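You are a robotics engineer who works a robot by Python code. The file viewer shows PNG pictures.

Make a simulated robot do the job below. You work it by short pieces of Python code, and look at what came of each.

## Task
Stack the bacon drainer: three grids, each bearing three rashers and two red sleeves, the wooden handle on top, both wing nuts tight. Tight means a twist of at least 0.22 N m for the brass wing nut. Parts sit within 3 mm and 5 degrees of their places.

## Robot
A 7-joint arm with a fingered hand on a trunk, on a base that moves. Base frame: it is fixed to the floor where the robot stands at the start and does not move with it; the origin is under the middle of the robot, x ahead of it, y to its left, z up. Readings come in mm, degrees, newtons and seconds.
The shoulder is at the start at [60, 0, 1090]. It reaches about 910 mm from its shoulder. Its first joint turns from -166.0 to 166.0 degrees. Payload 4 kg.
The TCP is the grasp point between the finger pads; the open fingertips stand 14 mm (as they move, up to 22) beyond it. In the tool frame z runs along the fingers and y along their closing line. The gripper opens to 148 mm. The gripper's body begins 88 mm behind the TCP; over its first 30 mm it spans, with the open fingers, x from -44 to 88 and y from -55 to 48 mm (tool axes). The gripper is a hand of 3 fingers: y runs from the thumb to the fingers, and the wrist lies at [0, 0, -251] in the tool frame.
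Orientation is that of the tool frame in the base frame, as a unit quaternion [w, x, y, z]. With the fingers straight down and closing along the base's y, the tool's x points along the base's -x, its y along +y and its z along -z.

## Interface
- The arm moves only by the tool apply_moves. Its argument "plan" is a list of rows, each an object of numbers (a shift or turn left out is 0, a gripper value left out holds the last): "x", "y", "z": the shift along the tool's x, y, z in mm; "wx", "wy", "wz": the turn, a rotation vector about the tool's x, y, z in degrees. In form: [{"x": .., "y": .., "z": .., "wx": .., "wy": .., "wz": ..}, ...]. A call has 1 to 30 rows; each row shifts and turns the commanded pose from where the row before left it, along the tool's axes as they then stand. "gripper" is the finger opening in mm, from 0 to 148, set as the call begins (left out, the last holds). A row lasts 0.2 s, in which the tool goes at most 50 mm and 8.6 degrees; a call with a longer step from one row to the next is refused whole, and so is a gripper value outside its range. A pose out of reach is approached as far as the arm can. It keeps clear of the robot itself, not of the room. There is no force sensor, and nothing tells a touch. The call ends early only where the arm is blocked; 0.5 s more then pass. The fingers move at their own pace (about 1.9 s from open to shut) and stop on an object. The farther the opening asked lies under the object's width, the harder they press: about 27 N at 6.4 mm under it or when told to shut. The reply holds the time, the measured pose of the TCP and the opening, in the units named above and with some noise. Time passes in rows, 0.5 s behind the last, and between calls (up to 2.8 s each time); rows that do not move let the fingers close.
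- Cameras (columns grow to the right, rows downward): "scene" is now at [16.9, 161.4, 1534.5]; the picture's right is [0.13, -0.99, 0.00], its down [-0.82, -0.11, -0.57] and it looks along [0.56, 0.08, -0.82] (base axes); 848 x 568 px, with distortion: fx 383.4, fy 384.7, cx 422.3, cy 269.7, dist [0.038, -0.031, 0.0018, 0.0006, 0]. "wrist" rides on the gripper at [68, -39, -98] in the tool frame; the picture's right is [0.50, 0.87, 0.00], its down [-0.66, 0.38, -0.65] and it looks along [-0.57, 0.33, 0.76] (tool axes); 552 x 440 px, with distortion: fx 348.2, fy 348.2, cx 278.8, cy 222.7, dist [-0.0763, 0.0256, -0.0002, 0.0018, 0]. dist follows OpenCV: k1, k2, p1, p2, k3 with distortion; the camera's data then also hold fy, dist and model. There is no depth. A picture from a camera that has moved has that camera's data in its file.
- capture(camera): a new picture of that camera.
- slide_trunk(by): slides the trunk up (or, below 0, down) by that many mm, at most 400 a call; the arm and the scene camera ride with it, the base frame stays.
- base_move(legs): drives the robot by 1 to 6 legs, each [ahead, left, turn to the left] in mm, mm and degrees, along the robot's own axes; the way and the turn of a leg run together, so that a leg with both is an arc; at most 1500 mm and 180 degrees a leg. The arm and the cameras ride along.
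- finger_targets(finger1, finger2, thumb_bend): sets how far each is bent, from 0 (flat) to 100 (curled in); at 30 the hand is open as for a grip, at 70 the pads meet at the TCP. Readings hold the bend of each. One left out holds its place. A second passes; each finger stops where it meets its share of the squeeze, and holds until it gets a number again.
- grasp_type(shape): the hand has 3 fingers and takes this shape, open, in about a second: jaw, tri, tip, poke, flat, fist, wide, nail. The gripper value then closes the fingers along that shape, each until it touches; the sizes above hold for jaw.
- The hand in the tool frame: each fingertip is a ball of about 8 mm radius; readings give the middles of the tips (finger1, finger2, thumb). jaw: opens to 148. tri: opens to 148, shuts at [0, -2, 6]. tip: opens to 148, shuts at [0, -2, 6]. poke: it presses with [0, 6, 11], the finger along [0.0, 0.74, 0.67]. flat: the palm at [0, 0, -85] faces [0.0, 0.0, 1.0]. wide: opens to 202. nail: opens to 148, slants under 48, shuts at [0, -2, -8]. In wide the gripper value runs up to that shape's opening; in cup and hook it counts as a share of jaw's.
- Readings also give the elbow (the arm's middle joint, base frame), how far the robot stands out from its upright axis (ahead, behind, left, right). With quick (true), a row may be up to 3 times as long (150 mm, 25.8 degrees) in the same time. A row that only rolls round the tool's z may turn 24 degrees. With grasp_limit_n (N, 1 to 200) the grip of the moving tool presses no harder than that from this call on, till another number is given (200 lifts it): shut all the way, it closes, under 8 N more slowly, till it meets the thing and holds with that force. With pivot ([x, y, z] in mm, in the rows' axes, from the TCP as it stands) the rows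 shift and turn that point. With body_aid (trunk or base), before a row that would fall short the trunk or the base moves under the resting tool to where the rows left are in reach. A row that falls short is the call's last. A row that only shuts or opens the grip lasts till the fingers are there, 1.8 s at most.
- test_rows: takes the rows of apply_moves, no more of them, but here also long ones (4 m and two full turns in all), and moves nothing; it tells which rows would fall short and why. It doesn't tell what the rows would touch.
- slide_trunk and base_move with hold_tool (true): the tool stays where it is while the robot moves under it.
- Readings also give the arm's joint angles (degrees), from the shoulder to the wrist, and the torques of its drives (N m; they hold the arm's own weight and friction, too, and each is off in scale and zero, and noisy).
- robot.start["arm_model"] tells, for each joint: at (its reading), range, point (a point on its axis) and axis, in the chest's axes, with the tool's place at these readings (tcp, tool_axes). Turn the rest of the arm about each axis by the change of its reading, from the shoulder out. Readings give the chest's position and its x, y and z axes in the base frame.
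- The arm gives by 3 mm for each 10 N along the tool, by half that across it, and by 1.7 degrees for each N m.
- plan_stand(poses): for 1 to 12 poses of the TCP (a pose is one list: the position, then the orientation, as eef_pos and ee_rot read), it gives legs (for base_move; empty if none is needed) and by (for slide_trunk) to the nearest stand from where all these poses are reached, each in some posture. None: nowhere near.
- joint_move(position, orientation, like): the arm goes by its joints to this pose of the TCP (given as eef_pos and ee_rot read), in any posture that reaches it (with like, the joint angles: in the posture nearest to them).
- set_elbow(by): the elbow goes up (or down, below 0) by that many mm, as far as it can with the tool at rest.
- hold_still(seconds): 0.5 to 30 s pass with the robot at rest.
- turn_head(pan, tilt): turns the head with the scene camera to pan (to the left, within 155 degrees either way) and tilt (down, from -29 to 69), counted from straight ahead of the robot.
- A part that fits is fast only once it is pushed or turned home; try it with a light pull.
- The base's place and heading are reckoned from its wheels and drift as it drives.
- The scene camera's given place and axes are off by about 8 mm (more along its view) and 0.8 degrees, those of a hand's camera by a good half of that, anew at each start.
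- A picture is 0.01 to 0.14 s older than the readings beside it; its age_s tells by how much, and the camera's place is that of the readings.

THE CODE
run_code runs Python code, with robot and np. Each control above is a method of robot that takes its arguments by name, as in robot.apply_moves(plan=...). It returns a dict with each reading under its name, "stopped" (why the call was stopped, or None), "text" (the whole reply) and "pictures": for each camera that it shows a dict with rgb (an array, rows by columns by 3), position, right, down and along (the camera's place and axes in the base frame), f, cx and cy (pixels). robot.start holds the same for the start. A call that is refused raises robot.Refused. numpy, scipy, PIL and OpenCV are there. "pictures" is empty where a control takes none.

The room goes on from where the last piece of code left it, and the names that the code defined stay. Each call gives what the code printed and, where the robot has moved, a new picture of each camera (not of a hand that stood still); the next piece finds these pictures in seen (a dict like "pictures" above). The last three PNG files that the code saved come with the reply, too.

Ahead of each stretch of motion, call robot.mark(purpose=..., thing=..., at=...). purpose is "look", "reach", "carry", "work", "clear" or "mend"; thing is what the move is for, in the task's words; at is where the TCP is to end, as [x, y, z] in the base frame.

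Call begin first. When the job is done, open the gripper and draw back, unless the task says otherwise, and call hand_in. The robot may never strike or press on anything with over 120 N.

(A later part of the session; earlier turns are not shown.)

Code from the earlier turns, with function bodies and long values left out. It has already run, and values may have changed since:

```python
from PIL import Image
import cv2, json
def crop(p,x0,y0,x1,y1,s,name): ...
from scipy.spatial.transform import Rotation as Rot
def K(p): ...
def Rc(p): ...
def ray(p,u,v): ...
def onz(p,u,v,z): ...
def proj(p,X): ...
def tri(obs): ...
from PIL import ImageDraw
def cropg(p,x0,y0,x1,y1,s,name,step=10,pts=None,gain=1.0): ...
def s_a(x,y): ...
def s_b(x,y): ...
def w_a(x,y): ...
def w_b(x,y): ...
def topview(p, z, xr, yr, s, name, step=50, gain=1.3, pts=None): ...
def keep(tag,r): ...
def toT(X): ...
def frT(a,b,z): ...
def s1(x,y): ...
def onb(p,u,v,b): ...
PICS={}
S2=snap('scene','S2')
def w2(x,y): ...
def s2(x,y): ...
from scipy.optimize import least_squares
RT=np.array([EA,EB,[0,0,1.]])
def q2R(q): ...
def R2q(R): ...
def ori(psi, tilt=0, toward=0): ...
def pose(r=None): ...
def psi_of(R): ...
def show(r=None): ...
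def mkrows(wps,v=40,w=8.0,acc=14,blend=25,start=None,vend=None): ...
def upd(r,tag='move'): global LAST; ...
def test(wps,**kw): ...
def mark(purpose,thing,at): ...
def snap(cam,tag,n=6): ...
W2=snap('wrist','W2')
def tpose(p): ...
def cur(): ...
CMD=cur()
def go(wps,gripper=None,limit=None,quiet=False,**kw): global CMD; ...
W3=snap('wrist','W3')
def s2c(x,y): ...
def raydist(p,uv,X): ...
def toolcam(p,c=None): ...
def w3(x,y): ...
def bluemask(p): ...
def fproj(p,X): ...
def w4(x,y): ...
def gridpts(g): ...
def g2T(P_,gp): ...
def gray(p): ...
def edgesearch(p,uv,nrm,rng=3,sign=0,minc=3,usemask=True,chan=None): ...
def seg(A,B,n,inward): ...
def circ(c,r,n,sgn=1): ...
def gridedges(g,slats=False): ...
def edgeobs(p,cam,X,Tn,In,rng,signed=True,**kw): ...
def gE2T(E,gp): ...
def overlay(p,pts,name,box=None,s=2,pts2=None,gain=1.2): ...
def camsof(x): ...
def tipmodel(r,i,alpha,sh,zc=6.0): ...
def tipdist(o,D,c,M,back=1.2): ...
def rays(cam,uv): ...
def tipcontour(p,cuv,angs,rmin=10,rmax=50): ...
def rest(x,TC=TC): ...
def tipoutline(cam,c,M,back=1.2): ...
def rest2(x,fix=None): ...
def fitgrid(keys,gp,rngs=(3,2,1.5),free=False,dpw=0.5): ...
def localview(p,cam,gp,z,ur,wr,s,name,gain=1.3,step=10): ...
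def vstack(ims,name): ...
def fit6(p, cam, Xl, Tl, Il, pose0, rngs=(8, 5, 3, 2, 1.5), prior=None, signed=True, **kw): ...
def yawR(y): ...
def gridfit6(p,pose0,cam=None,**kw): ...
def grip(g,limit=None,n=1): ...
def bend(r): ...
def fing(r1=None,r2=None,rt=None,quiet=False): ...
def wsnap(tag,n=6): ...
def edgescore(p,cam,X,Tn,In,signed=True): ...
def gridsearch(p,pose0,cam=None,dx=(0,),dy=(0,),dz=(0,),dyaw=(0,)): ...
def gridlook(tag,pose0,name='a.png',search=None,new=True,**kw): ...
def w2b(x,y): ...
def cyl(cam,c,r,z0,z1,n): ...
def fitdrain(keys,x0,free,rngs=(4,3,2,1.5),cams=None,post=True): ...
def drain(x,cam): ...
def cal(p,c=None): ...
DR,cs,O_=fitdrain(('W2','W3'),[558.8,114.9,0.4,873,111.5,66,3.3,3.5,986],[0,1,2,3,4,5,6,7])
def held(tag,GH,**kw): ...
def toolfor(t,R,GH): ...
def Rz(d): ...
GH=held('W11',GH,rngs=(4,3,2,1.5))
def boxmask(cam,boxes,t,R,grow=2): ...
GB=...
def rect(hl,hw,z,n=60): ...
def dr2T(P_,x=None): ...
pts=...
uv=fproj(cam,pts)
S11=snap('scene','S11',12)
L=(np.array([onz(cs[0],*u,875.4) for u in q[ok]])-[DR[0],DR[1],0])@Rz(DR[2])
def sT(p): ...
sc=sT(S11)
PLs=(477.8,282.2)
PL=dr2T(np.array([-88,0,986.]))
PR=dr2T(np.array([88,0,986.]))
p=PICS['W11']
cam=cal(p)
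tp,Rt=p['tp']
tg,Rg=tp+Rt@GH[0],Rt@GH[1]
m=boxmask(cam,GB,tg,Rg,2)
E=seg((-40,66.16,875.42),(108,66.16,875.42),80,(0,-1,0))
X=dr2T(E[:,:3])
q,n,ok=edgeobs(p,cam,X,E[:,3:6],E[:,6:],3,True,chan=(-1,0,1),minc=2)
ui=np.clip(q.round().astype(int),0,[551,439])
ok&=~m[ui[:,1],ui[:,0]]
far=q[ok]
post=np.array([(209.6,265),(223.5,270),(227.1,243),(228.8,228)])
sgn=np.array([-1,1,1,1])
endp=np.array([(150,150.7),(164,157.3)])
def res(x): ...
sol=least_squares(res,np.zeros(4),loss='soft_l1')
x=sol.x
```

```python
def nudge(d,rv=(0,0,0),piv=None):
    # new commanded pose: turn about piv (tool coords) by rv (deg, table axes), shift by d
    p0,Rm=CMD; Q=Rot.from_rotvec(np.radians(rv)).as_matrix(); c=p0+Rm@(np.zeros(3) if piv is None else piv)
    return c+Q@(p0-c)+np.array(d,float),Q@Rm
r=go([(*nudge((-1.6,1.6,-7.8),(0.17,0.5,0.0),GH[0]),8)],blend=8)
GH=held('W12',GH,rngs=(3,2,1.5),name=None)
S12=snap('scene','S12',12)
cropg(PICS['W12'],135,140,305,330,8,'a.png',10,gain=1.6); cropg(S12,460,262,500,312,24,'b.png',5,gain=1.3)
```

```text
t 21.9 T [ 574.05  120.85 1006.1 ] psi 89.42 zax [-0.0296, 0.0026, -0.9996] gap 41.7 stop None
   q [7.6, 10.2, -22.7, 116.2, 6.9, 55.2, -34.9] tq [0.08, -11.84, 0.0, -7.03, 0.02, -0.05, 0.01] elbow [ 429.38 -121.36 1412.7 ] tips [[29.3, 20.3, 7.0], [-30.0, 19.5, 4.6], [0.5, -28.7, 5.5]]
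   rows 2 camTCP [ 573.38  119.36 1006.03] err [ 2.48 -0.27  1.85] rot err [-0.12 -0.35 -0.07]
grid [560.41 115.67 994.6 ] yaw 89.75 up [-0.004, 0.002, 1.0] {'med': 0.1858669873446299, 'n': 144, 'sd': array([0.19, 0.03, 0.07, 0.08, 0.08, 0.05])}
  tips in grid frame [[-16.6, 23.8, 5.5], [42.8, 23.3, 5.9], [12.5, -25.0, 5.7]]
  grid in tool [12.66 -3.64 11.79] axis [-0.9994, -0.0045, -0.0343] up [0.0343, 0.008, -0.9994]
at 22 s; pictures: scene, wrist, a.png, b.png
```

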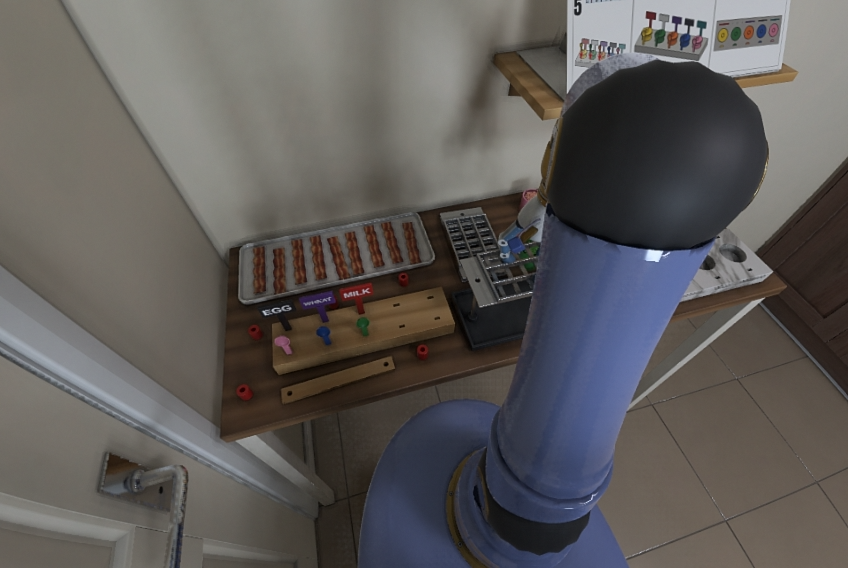

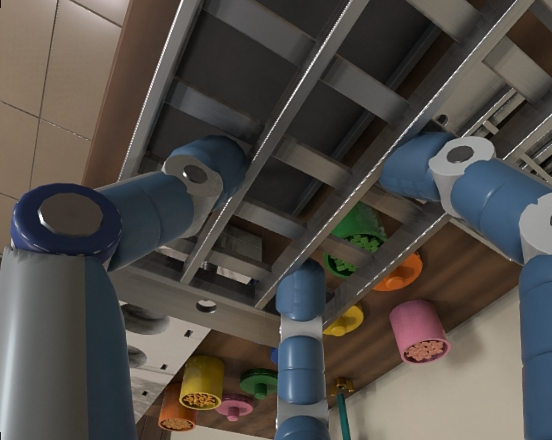

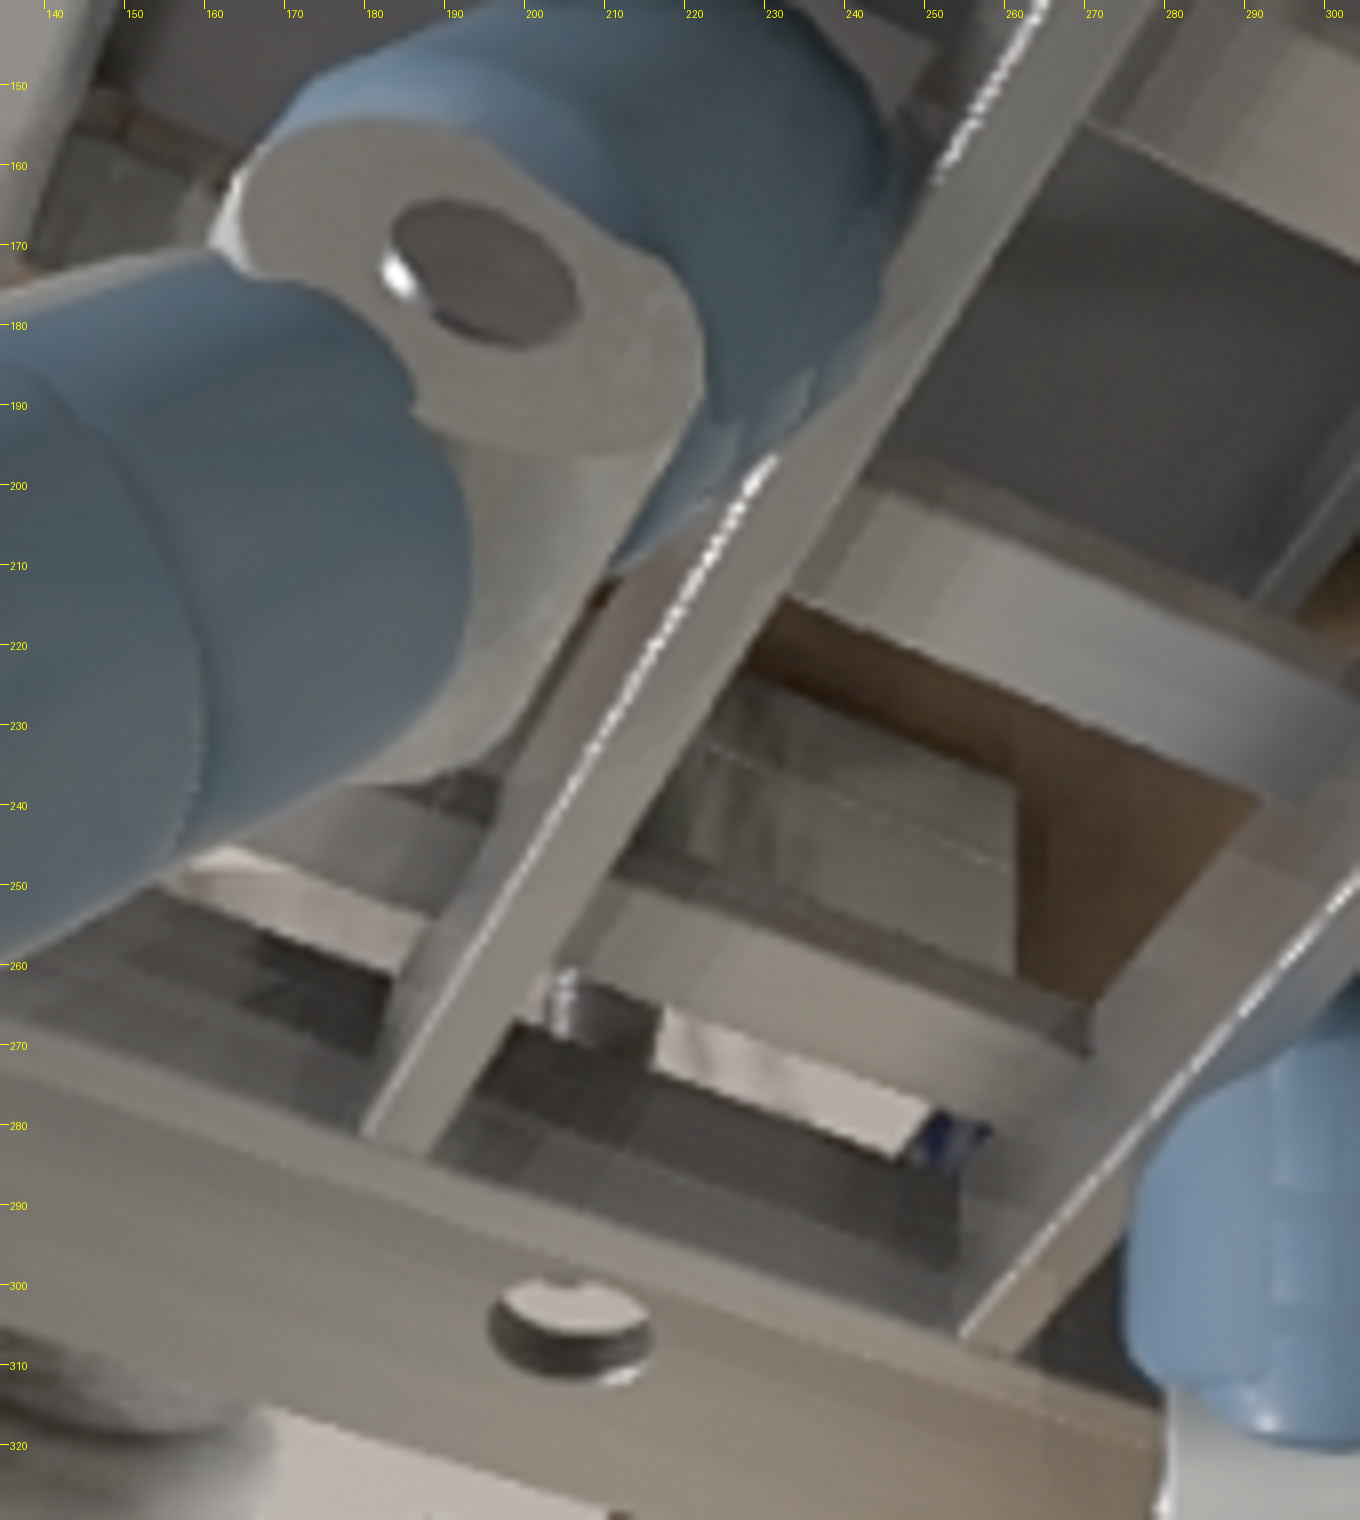

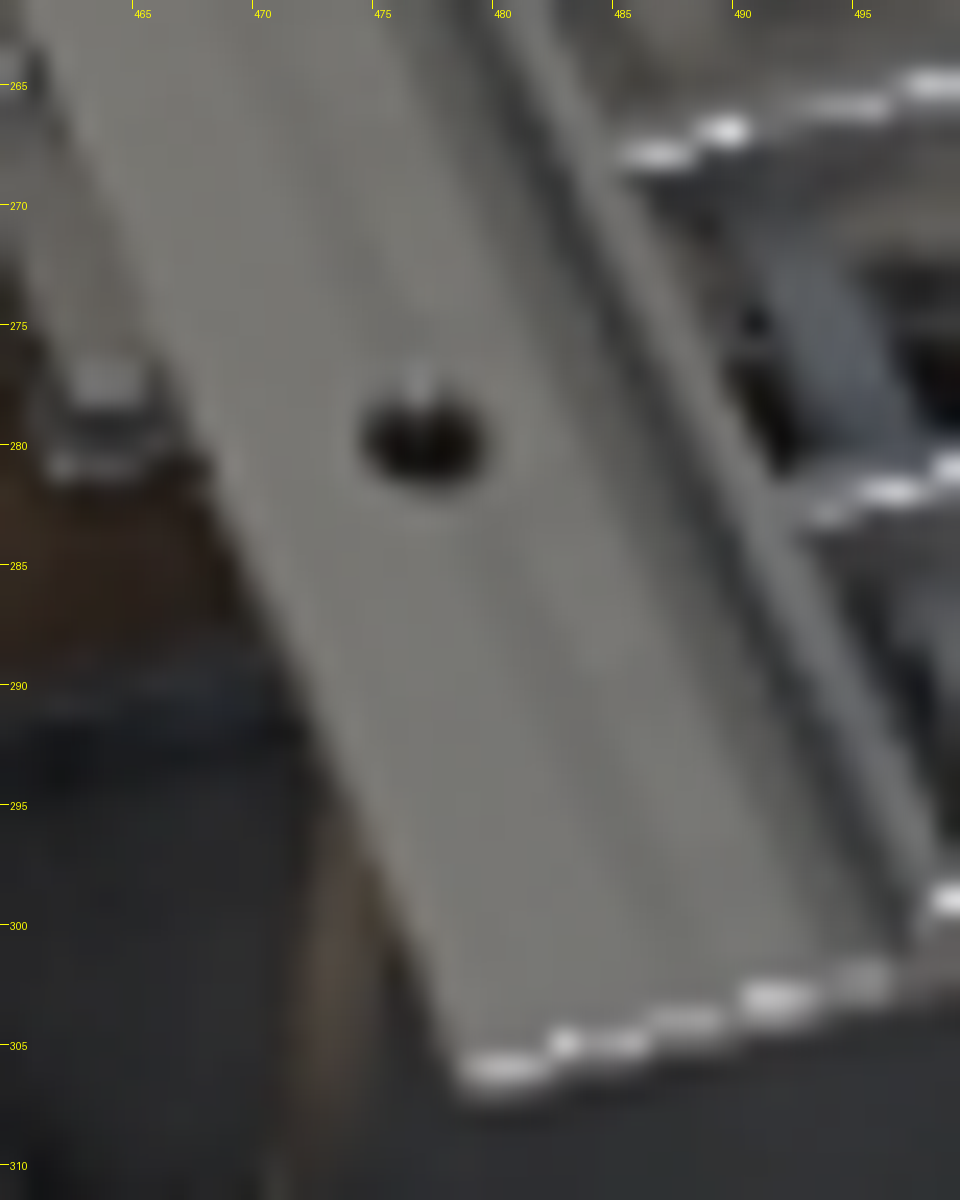

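```python
def est(tag,post,sgn,hs,GH,zprior=None,endp=None):
    p=PICS[tag]; cam=cal(p); tp,Rt=p['tp']; tg,Rg=tp+Rt@GH[0],Rt@GH[1]; m=boxmask(cam,GB,tg,Rg,2)
    E=seg((-40,66.16,875.42),(108,66.16,875.42),80,(0,-1,0)); X=dr2T(E[:,:3])
    q,n,ok=edgeobs(p,cam,X,E[:,3:6],E[:,6:],4,True,chan=(-1,0,1),minc=2); ui=np.clip(q.round().astype(int),0,[551,439]); ok&=~m[ui[:,1],ui[:,0]]; far=q[ok]
    post=np.array(post,float); pr0=CMD[0]+np.array([1.5,0.3,0.2])-tp
    def res(x):
        c=dict(cam,position=cam['position']+x[:3]); Rr=Rz(x[3])
        for k in('right','down','along'): c[k]=Rr@cam[k]
        loc=lambda uv: (np.array([onz(c,*u,875.42) for u in uv])-[DR[0],DR[1],0])@Rz(DR[2])
        e1=(loc(far)[:,1]-66.16-x[4])/0.6
        D=rays(c,post); v=PR[:2]-c['position'][:2]; e3=((D[:,1]*v[0]-D[:,0]*v[1])/np.linalg.norm(D[:,:2],axis=1)-4*np.array(sgn))/0.25
        hl=c['position']+Rr@(tg+Rg@[-88,0,0]-cam['position'])
        e4=(fproj(sc,hl)[0]-fproj(sc,PL)[0]-(np.array(hs)-PLs))/0.3 if hs is not None else []
        return np.r_[e1,e3,e4,(x[:3]-pr0)/[1.2,1.2,0.8],x[3]/0.15,x[4]/0.7]
    sol=least_squares(res,np.zeros(5),loss='soft_l1'); x=sol.x; print('cam off',x,'sd',np.sqrt(np.diag(np.linalg.inv(sol.jac.T@sol.jac))),'res',sol.fun[len(far):])
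    out=[cam['position']+x[:3]+Rz(x[3])@(tg+Rg@[s*88,0,0]-cam['position'])-Pp for s,Pp in((-1,PL),(1,PR))]
    print('hole - post  L',out[0],' R',out[1]); return out
o=est('W12',[(202.6,264.5),(216.7,269.5)],[-1,1],(477.1,279.6),GH)
```

```text
cam off [-2.46 -0.11 -1.73 -0.   -0.22] sd [0.65 0.39 0.67 0.12 0.37] res [ 0.72 -0.43  0.41 -0.23 -1.23 -0.56 -0.1  -0.03 -0.31]
hole - post  L [-1.3   1.48  6.5 ]  R [-1.3   1.06  7.24]
at 22 s; pictures: none, as the robot has not moved
```

```python
r=go([(*nudge((0.9,-1.2,-1.5),(0.1,0.2,0.05),GH[0]),8)],blend=5,quiet=True)
r=go([(*nudge((0,0,-4.5)),4)],blend=5)
GH2=held('W13',GH,rngs=(3,2,1.5),name=None)
S13=snap('scene','S13',12)
cropg(PICS['W13'],160,220,280,330,10,'a.png',10,gain=1.6); cropg(S13,460,262,500,312,20,'b.png',5,gain=1.3)
```

```text
t 23.0 T [574.63 119.96 999.9 ] psi 89.33 zax [-0.0376, 0.0065, -0.9993] gap 42.1 stop None
   q [8.2, 10.9, -22.7, 116.6, 7.8, 54.4, -36.1] tq [0.47, -11.62, -0.12, -6.68, 0.07, 0.02, 0.0] elbow [ 431.2  -120.11 1411.6 ] tips [[29.3, 20.3, 7.0], [-30.0, 19.5, 4.6], [0.5, -28.7, 5.5]]
   rows 2 camTCP [574.49 119.21 998.51] err [2.65 0.8  0.37] rot err [-0.07  0.01 -0.14]
grid [561.46 115.57 987.17] yaw 89.76 up [0.005, -0.001, 1.0] {'med': 0.1661484422373739, 'n': 144, 'sd': array([0.19, 0.03, 0.06, 0.09, 0.1 , 0.05])}
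  tips in grid frame [[-16.6, 23.8, 5.6], [42.7, 23.3, 5.9], [12.4, -25.1, 5.7]]
  grid in tool [12.6  -3.63 11.82] axis [-0.9994, -0.0043, -0.0347] up [0.0347, 0.0075, -0.9994]
at 23 s; pictures: scene, wrist, a.png, b.png
```

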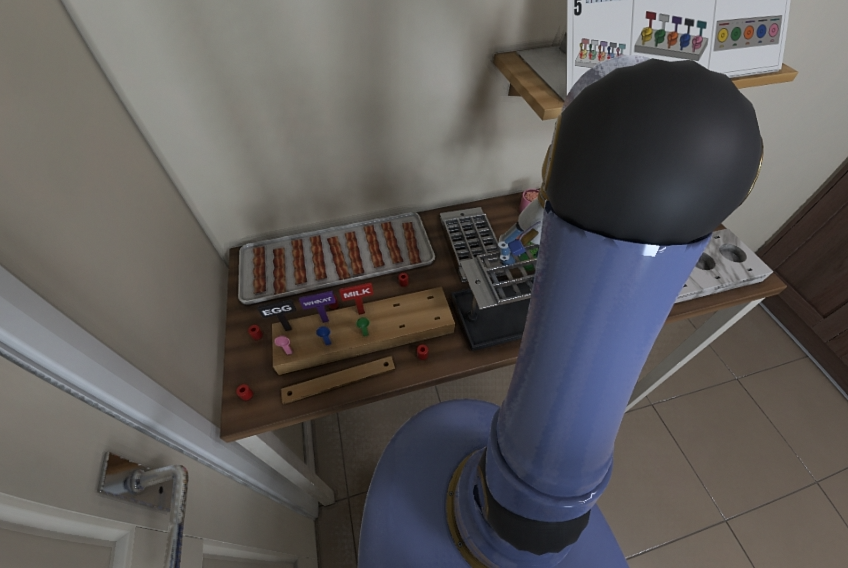

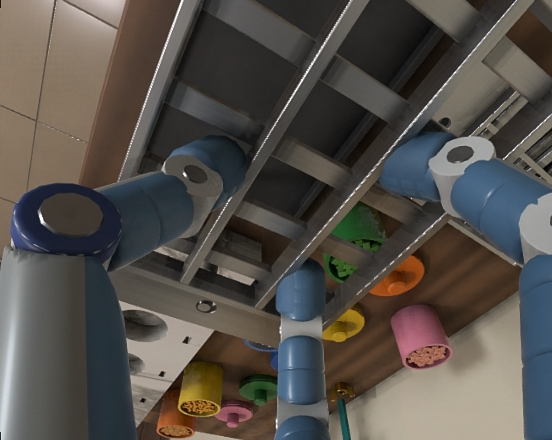

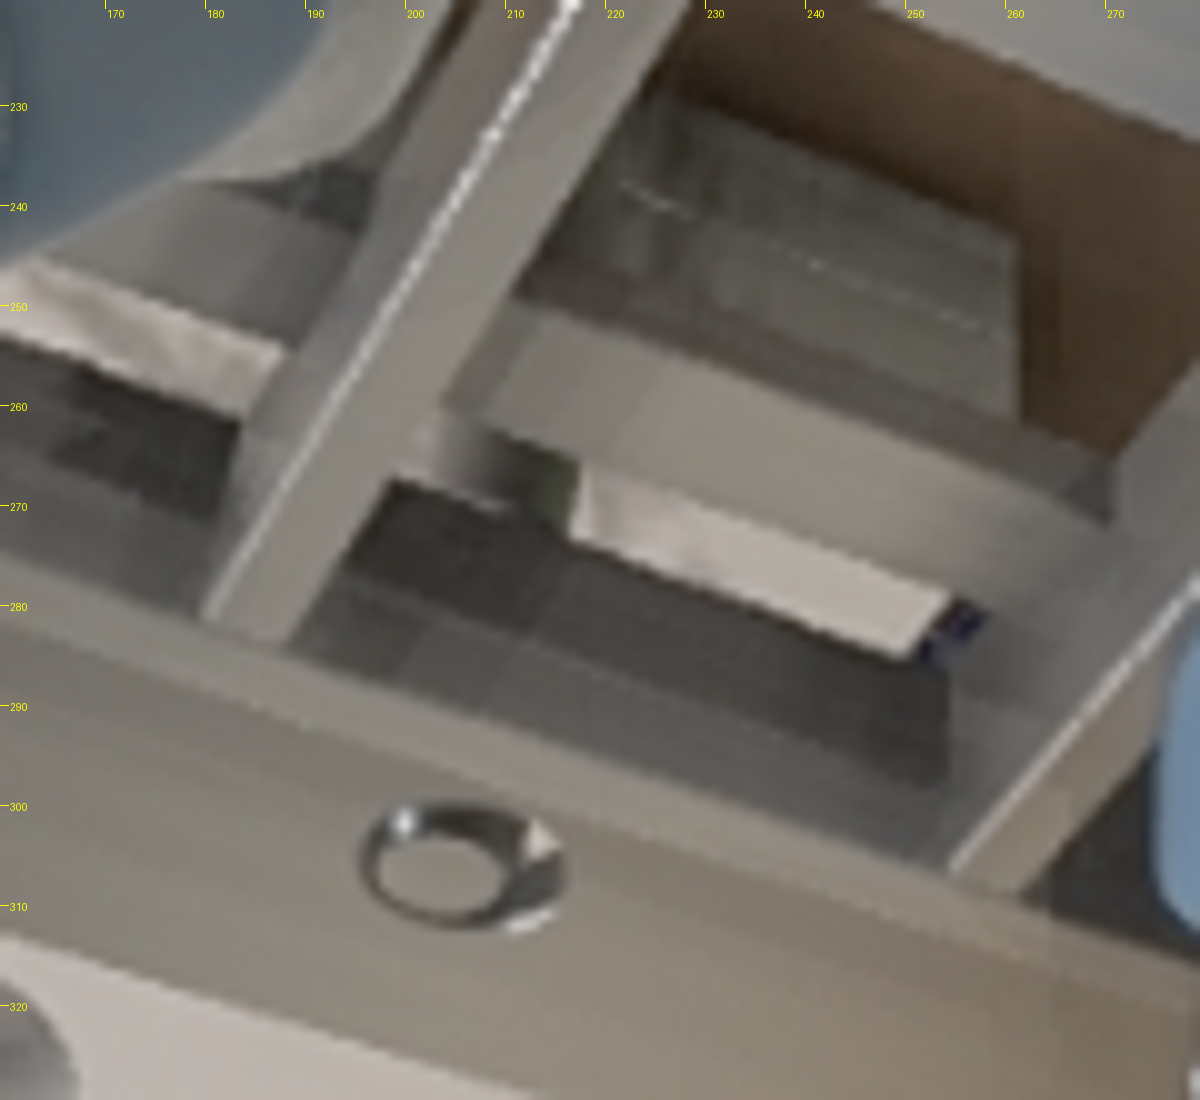

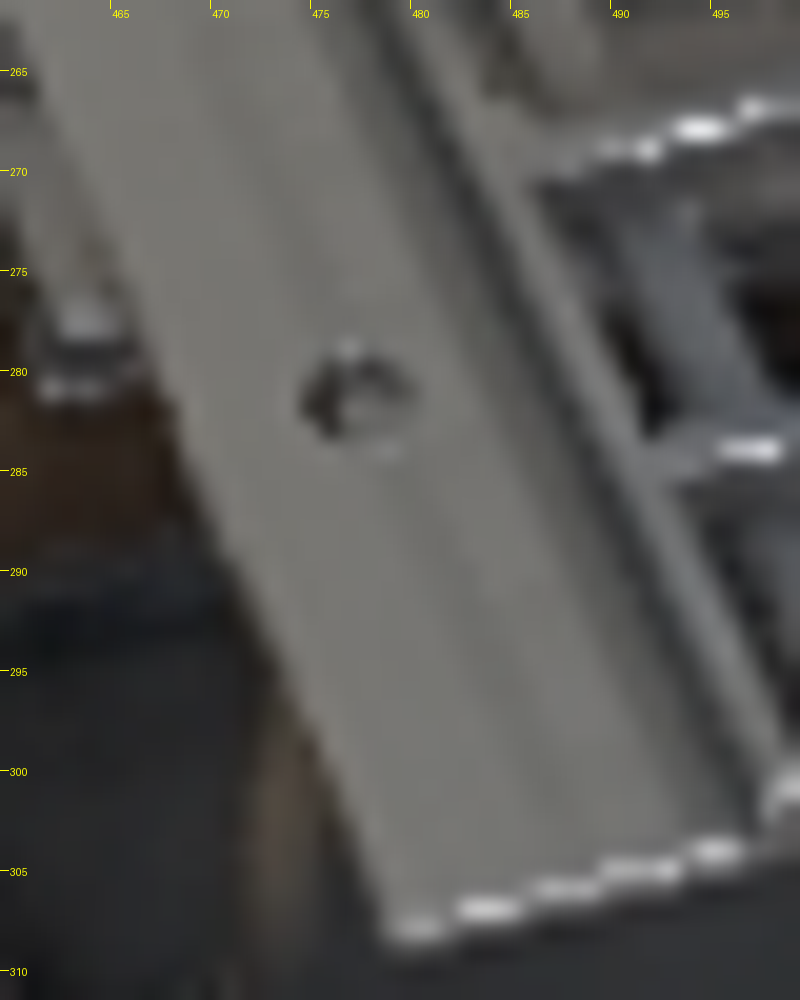

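```python
REF1=(CMD[0].copy(),CMD[1].copy(),GH2)
r=go([(*nudge((0.1,-0.7,-4),(0,-0.2,0),GH[0]),8),(*nudge((0.1,-0.7,-50),(0,-0.2,0),GH[0]),14)],blend=10)
GH2=held('W14',GH,rngs=(3,2,1.5),name=None)
cropg(PICS['W14'],140,220,280,420,6,'a.png',10,gain=1.4)
```

```text
t 24.5 T [573.36 118.45 948.7 ] psi 89.17 zax [-0.0345, 0.0089, -0.9994] gap 42.0 stop None
   q [6.5, 16.2, -25.0, 120.7, 12.3, 45.8, -40.4] tq [-0.77, -11.12, 0.61, -4.37, 0.41, 0.56, 0.03] elbow [ 428.93  -87.73 1404.2 ] tips [[29.3, 20.3, 7.0], [-30.3, 19.6, 4.7], [0.5, -28.7, 5.5]]
   rows 5 camTCP [572.44 116.34 948.49] err [ 0.55 -1.37  0.31] rot err [ 0.   -0.17  0.05]
grid [560.14 112.75 937.21] yaw 89.61 up [-0.001, -0.002, 1.0] {'med': 0.16249171425570005, 'n': 145, 'sd': array([0.2 , 0.03, 0.07, 0.09, 0.12, 0.06])}
  tips in grid frame [[-17.3, 23.7, 5.4], [42.4, 23.3, 5.7], [11.8, -25.1, 5.6]]
  grid in tool [11.97 -3.55 11.65] axis [-0.9994, -0.0051, -0.034] up [0.0339, 0.0074, -0.9994]
at 24 s; pictures: scene, wrist, a.png
```

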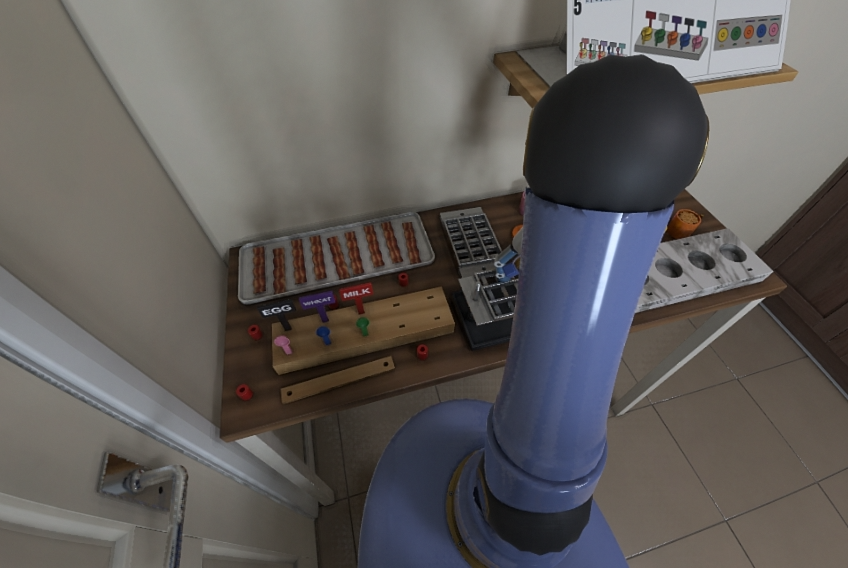

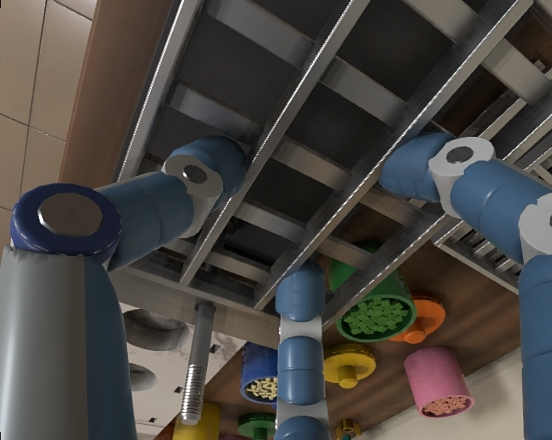

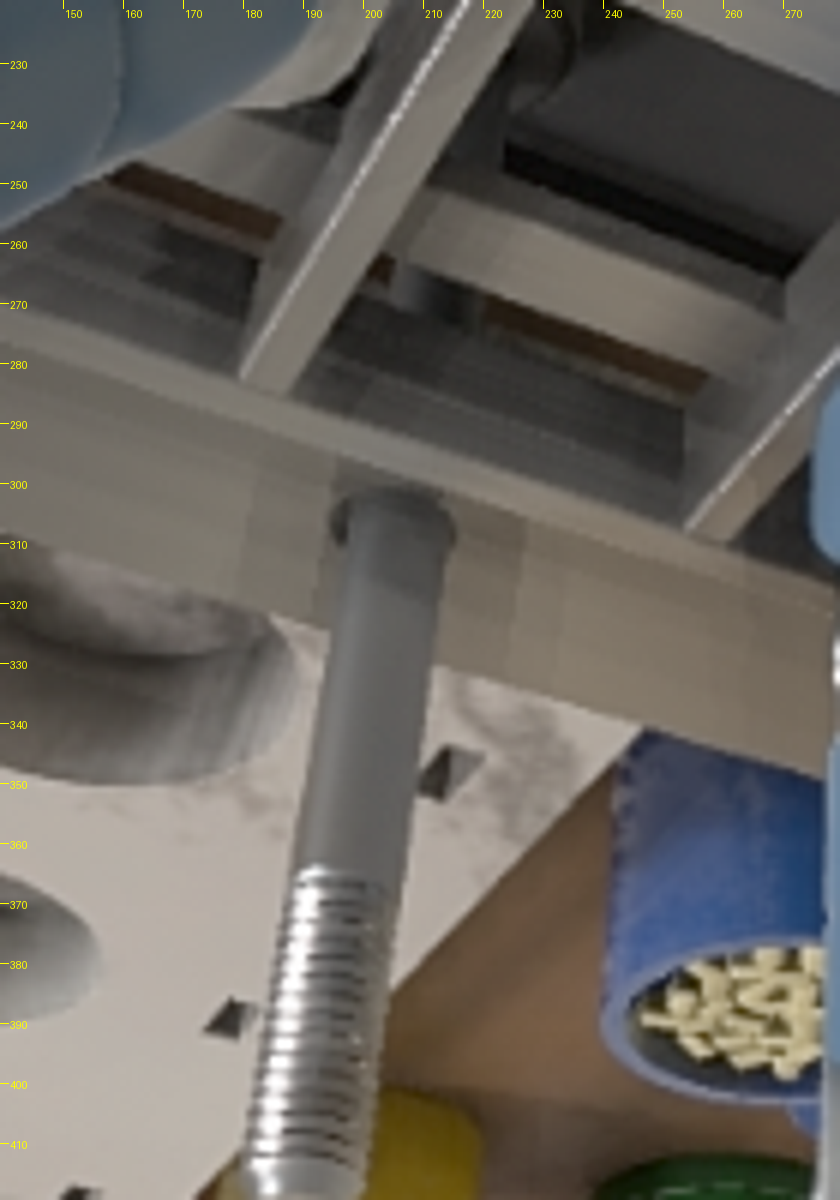

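```python
r=go([(*nudge((0.8,0.4,-15)),14),(*nudge((1.4,0.6,-50)),14),(*nudge((1.5,0.6,-57)),5)],blend=10)
GH2=held('W15',GH,rngs=(3,2,1.5),name='a.png')
```

```text
t 25.9 T [573.65 119.09 892.9 ] psi 89.33 zax [-0.0357, 0.0105, -0.9993] gap 42.1 stop None
   q [9.7, 23.4, -21.8, 122.9, 17.6, 37.2, -45.2] tq [0.69, -10.92, -0.04, -4.0, 0.23, -0.09, -0.07] elbow [ 444.12  -52.55 1385.5 ] tips [[29.3, 20.3, 7.0], [-30.3, 19.6, 4.7], [0.5, -28.7, 5.5]]
   rows 6 camTCP [574.5  118.84 892.46] err [1.1  0.53 1.28] rot err [-0.04  0.01  0.08]
grid [561.63 115.1  881.57] yaw 89.72 up [-0.002, 0.0, 1.0] {'med': 0.14007156432033174, 'n': 158, 'sd': array([0.17, 0.03, 0.06, 0.07, 0.07, 0.04])}
  tips in grid frame [[-16.8, 23.8, 5.2], [42.9, 23.6, 5.2], [12.4, -25.0, 5.1]]
  grid in tool [12.51 -3.68 11.32] axis [-0.9992, -0.0075, -0.0385] up [0.0384, 0.0095, -0.9992]
at 26 s; pictures: scene, wrist, a.png
```

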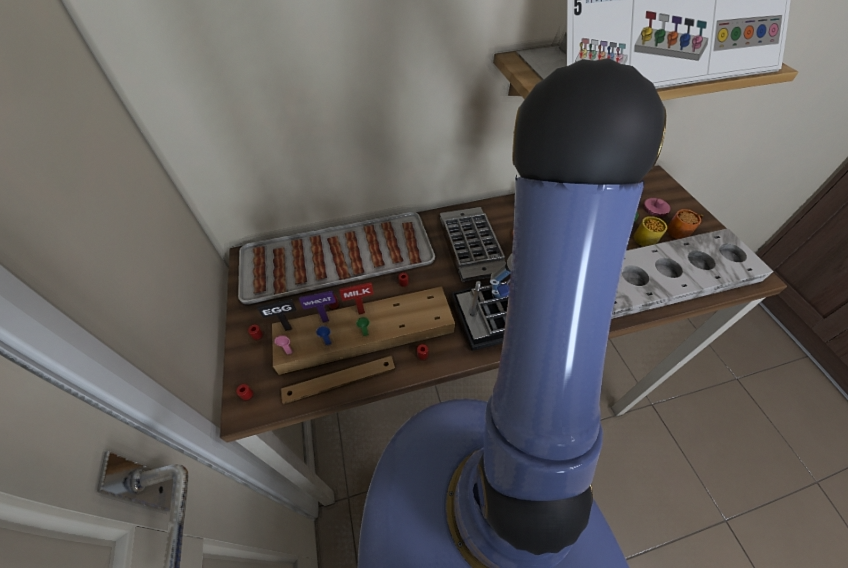

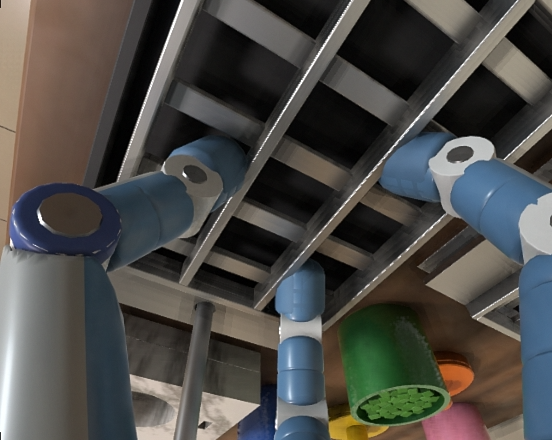

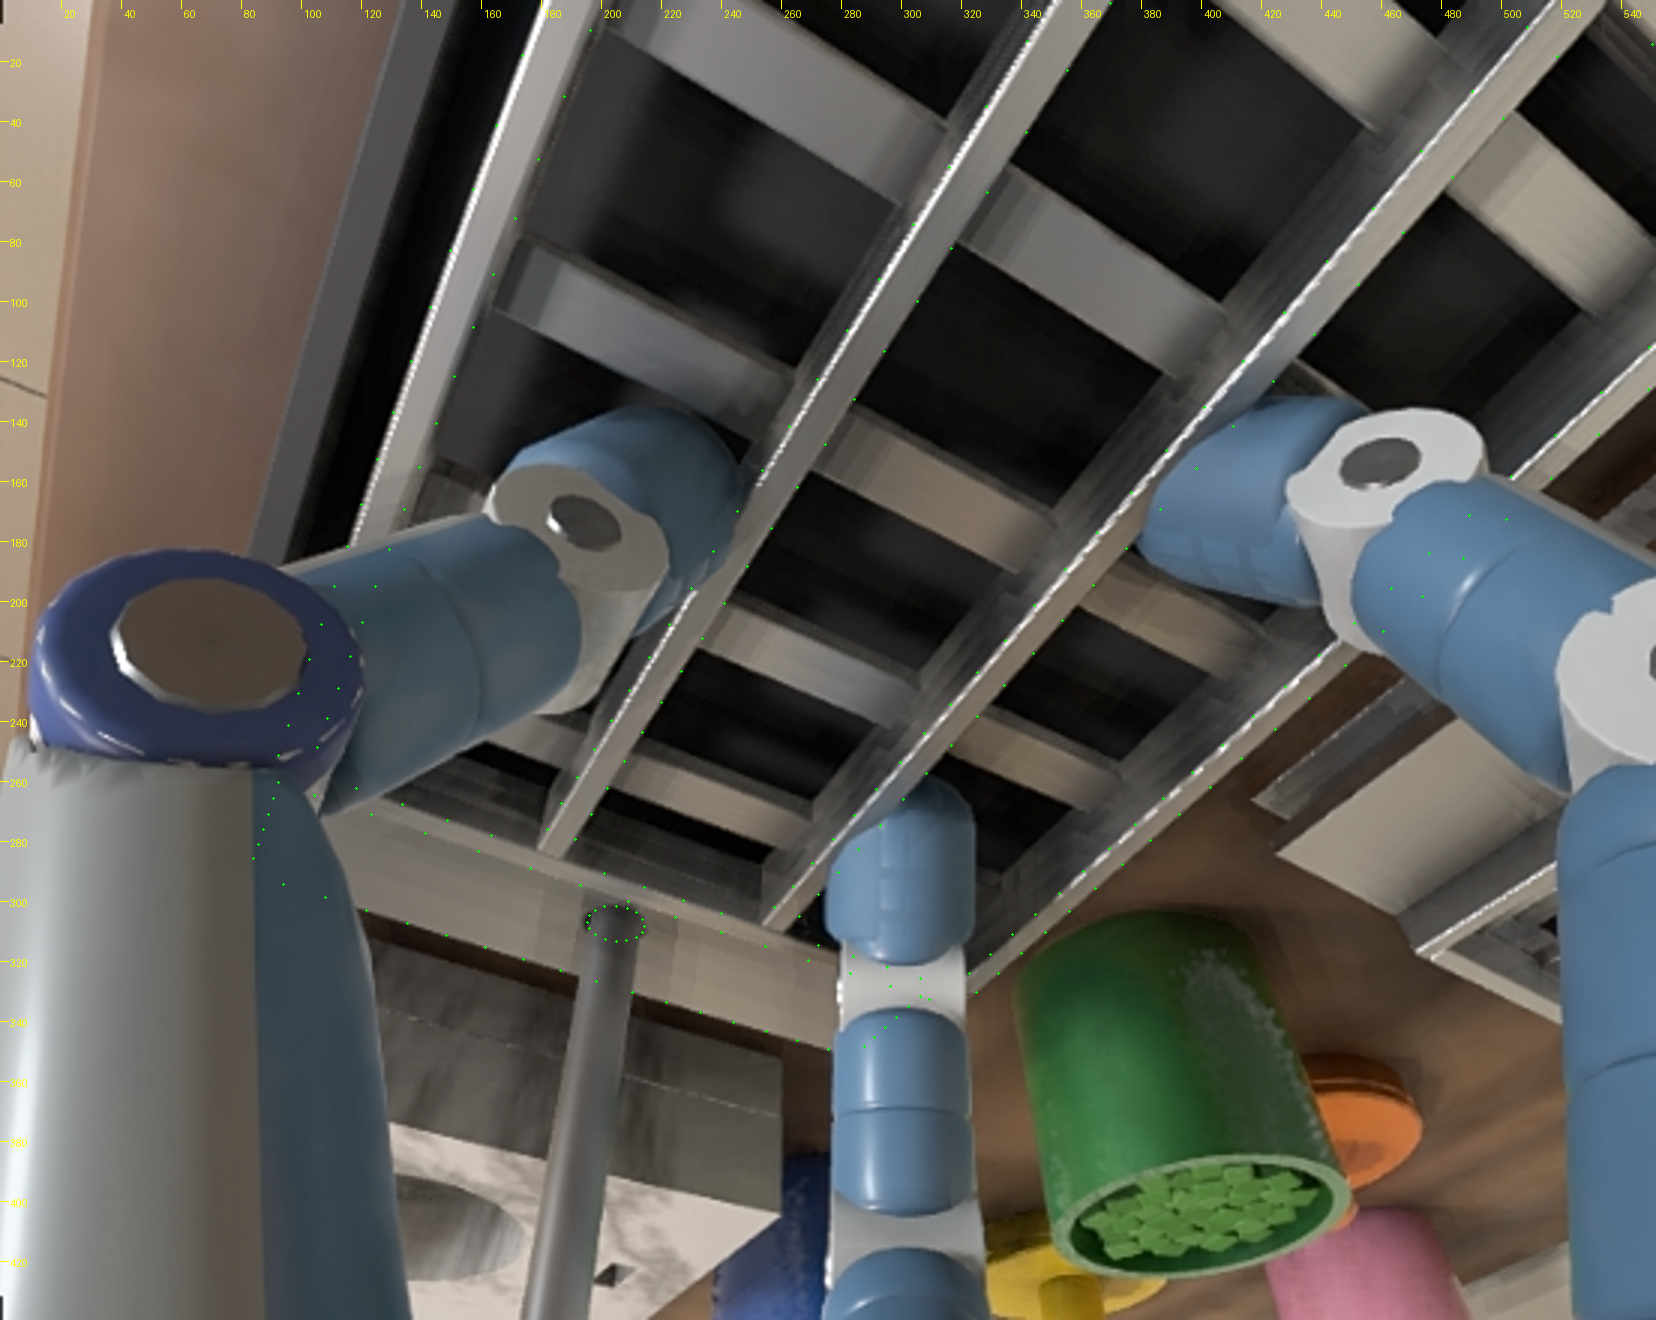

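```python
def tview(p,cam,z,ar,br,s,name=None,step=20,gain=1.2,pts=None):
    aa=np.arange(ar[0],ar[1],1/s);bb=np.arange(br[1],br[0],-1/s);Bg,Ag=np.meshgrid(bb,aa,indexing='ij')
    X=np.stack([Ag,Bg,np.full_like(Ag,z)],-1).reshape(-1,3); q=fproj(cam,X); c=(X-cam['position'])@Rc(cam); q[(c[:,2]<5)|(np.hypot(c[:,0],c[:,1])>1.45*c[:,2])]=-50
    a=cv2.remap(p['rgb'],q[:,0].reshape(Ag.shape).astype(np.float32),q[:,1].reshape(Ag.shape).astype(np.float32),cv2.INTER_CUBIC)
    im=Image.fromarray((255*(a/255.)**(1/gain)).astype(np.uint8)); d=ImageDraw.Draw(im)
    if step:
        for u in range(int(np.ceil(ar[0]/step)*step),int(ar[1]),step): Xp=(u-ar[0])*s; d.line([Xp,0,Xp,8],fill=(255,255,0)); d.text((Xp+2,8),str(u),fill=(255,255,0))
        for w in range(int(np.ceil(br[0]/step)*step),int(br[1]),step): Y=(br[1]-w)*s; d.line([0,Y,8,Y],fill=(255,255,0)); d.text((10,Y-4),str(w),fill=(255,255,0))
    if pts is not None:
        for q in pts: Xp=(q[0]-ar[0])*s;Y=(br[1]-q[1])*s; d.ellipse([Xp-1,Y-1,Xp+1,Y+1],fill=(0,255,0))
    if name: im.save(name)
    return im
vstack([tview(W3,cal(W3),865,(0,470),(190,450),3),tview(S11,sc,865,(0,470),(190,450),3)],'a.png')
cropg(PICS['W9'],380,230,535,380,8,'b.png',10)
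```

```text
at 26 s; pictures: a.png, b.png
```

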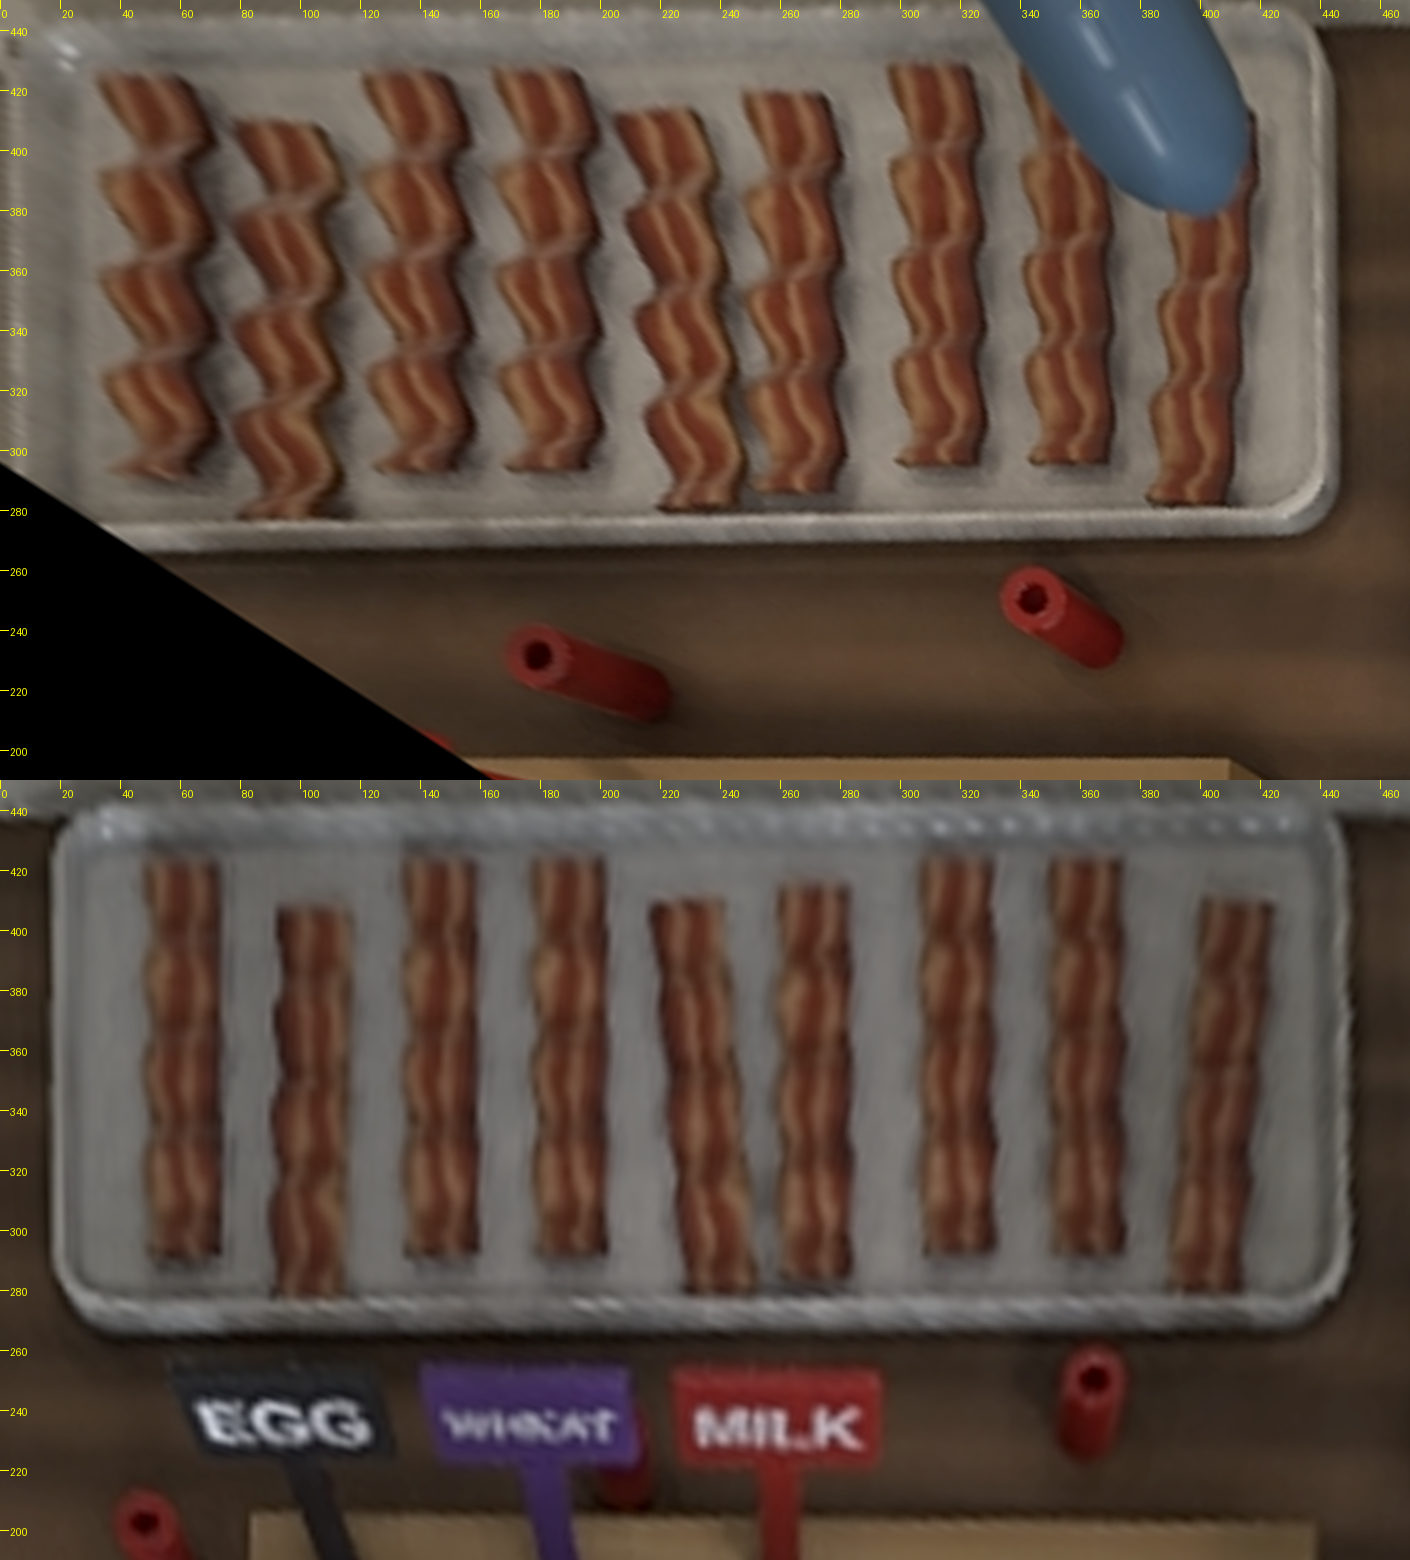

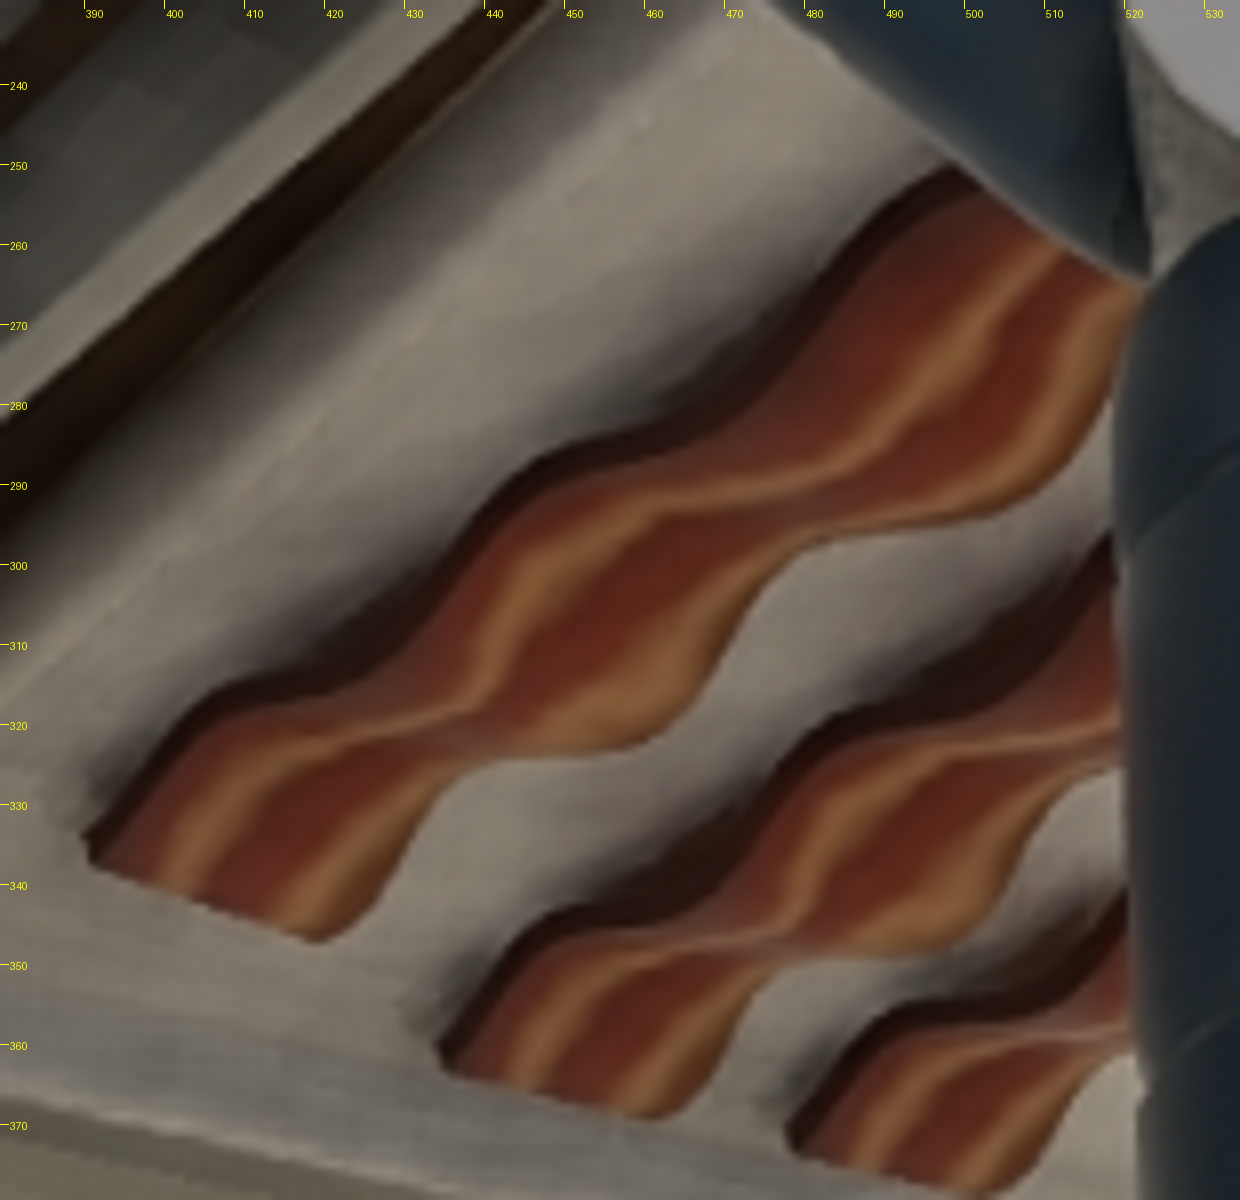

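```python
def go(wps,gripper=None,limit=None,quiet=False,wait=0,tail=0,**kw):
    global CMD
    rows,path=mkrows(wps,start=CMD,**kw); rows=[{'x':0}]*wait+rows+[{'x':0}]*tail
    for i in range(0,len(rows),30):
        a={'plan':rows[i:i+30]}
        if gripper is not None and i==0: a['gripper']=float(gripper)
        if limit is not None and i==0: a['grasp_limit_n']=limit
        r=upd(robot.apply_moves(**a))
        if r['stopped']: print('STOPPED',r['text']); break
    c=cur()
    CMD=c if r['stopped'] else (np.array(wps[-1][0],float),wps[-1][1])
    if not quiet:
        show(); print('   rows',len(rows),'camTCP',c[0],'err',c[0]-np.array(wps[-1][0]),'rot err',np.degrees(Rot.from_matrix(c[1]@wps[-1][1].T).as_rotvec()))
    return r
mark('clear','the first grid',(570,122,940))
r=go([(CMD[0]+[0,1.5,5],CMD[1],8),(CMD[0]+[-1,2,20],ori(89.5),20),(CMD[0]+[-6,4,48],ori(89.5),30)],gripper=70,wait=1,blend=10)
tg,Rg=gridlook('W16',(np.array([560.5,114.5,880.5]),Rz(0.3)),search=dict(dx=(-2,0,2),dy=(-2,-1,0,1,2),dz=(-3,-1.5,0,1.5)))
S16=snap('scene','S16',8)
```

```text
t 28.4 T [568.34 123.43 940.3 ] psi 89.58 zax [0.0012, -0.0016, -1.0] gap 70.8 stop None
   q [3.8, 17.5, -25.3, 121.0, 10.5, 43.8, -36.6] tq [0.66, -11.09, -0.65, -5.86, 0.02, 0.02, -0.03] elbow [ 423.48  -79.92 1398.2 ] tips [[38.7, 21.6, 5.5], [-38.2, 22.1, 6.2], [-0.2, -43.2, 5.5]]
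   rows 4 camTCP [567.75 124.   939.75] err [0.35 1.69 0.56] rot err [-0.16 -0.05 -0.02]
grid [561.55 115.61 882.06] yaw 89.88 up [-0.003, 0.002, 1.0] {'med': 0.12256068508678603, 'n': 192, 'sd': array([0.09, 0.03, 0.1 , 0.1 , 0.09, 0.04])}
  tips in grid frame [[-32.5, 29.6, 52.2], [44.4, 30.6, 51.4], [6.8, -34.9, 52.2]]
  grid in tool [ 6.31 -8.18 57.71] axis [-1.0, -0.0063, -0.0018] up [0.0018, -0.0006, -1.0]
at 28 s; pictures: scene, wrist, a.png
```

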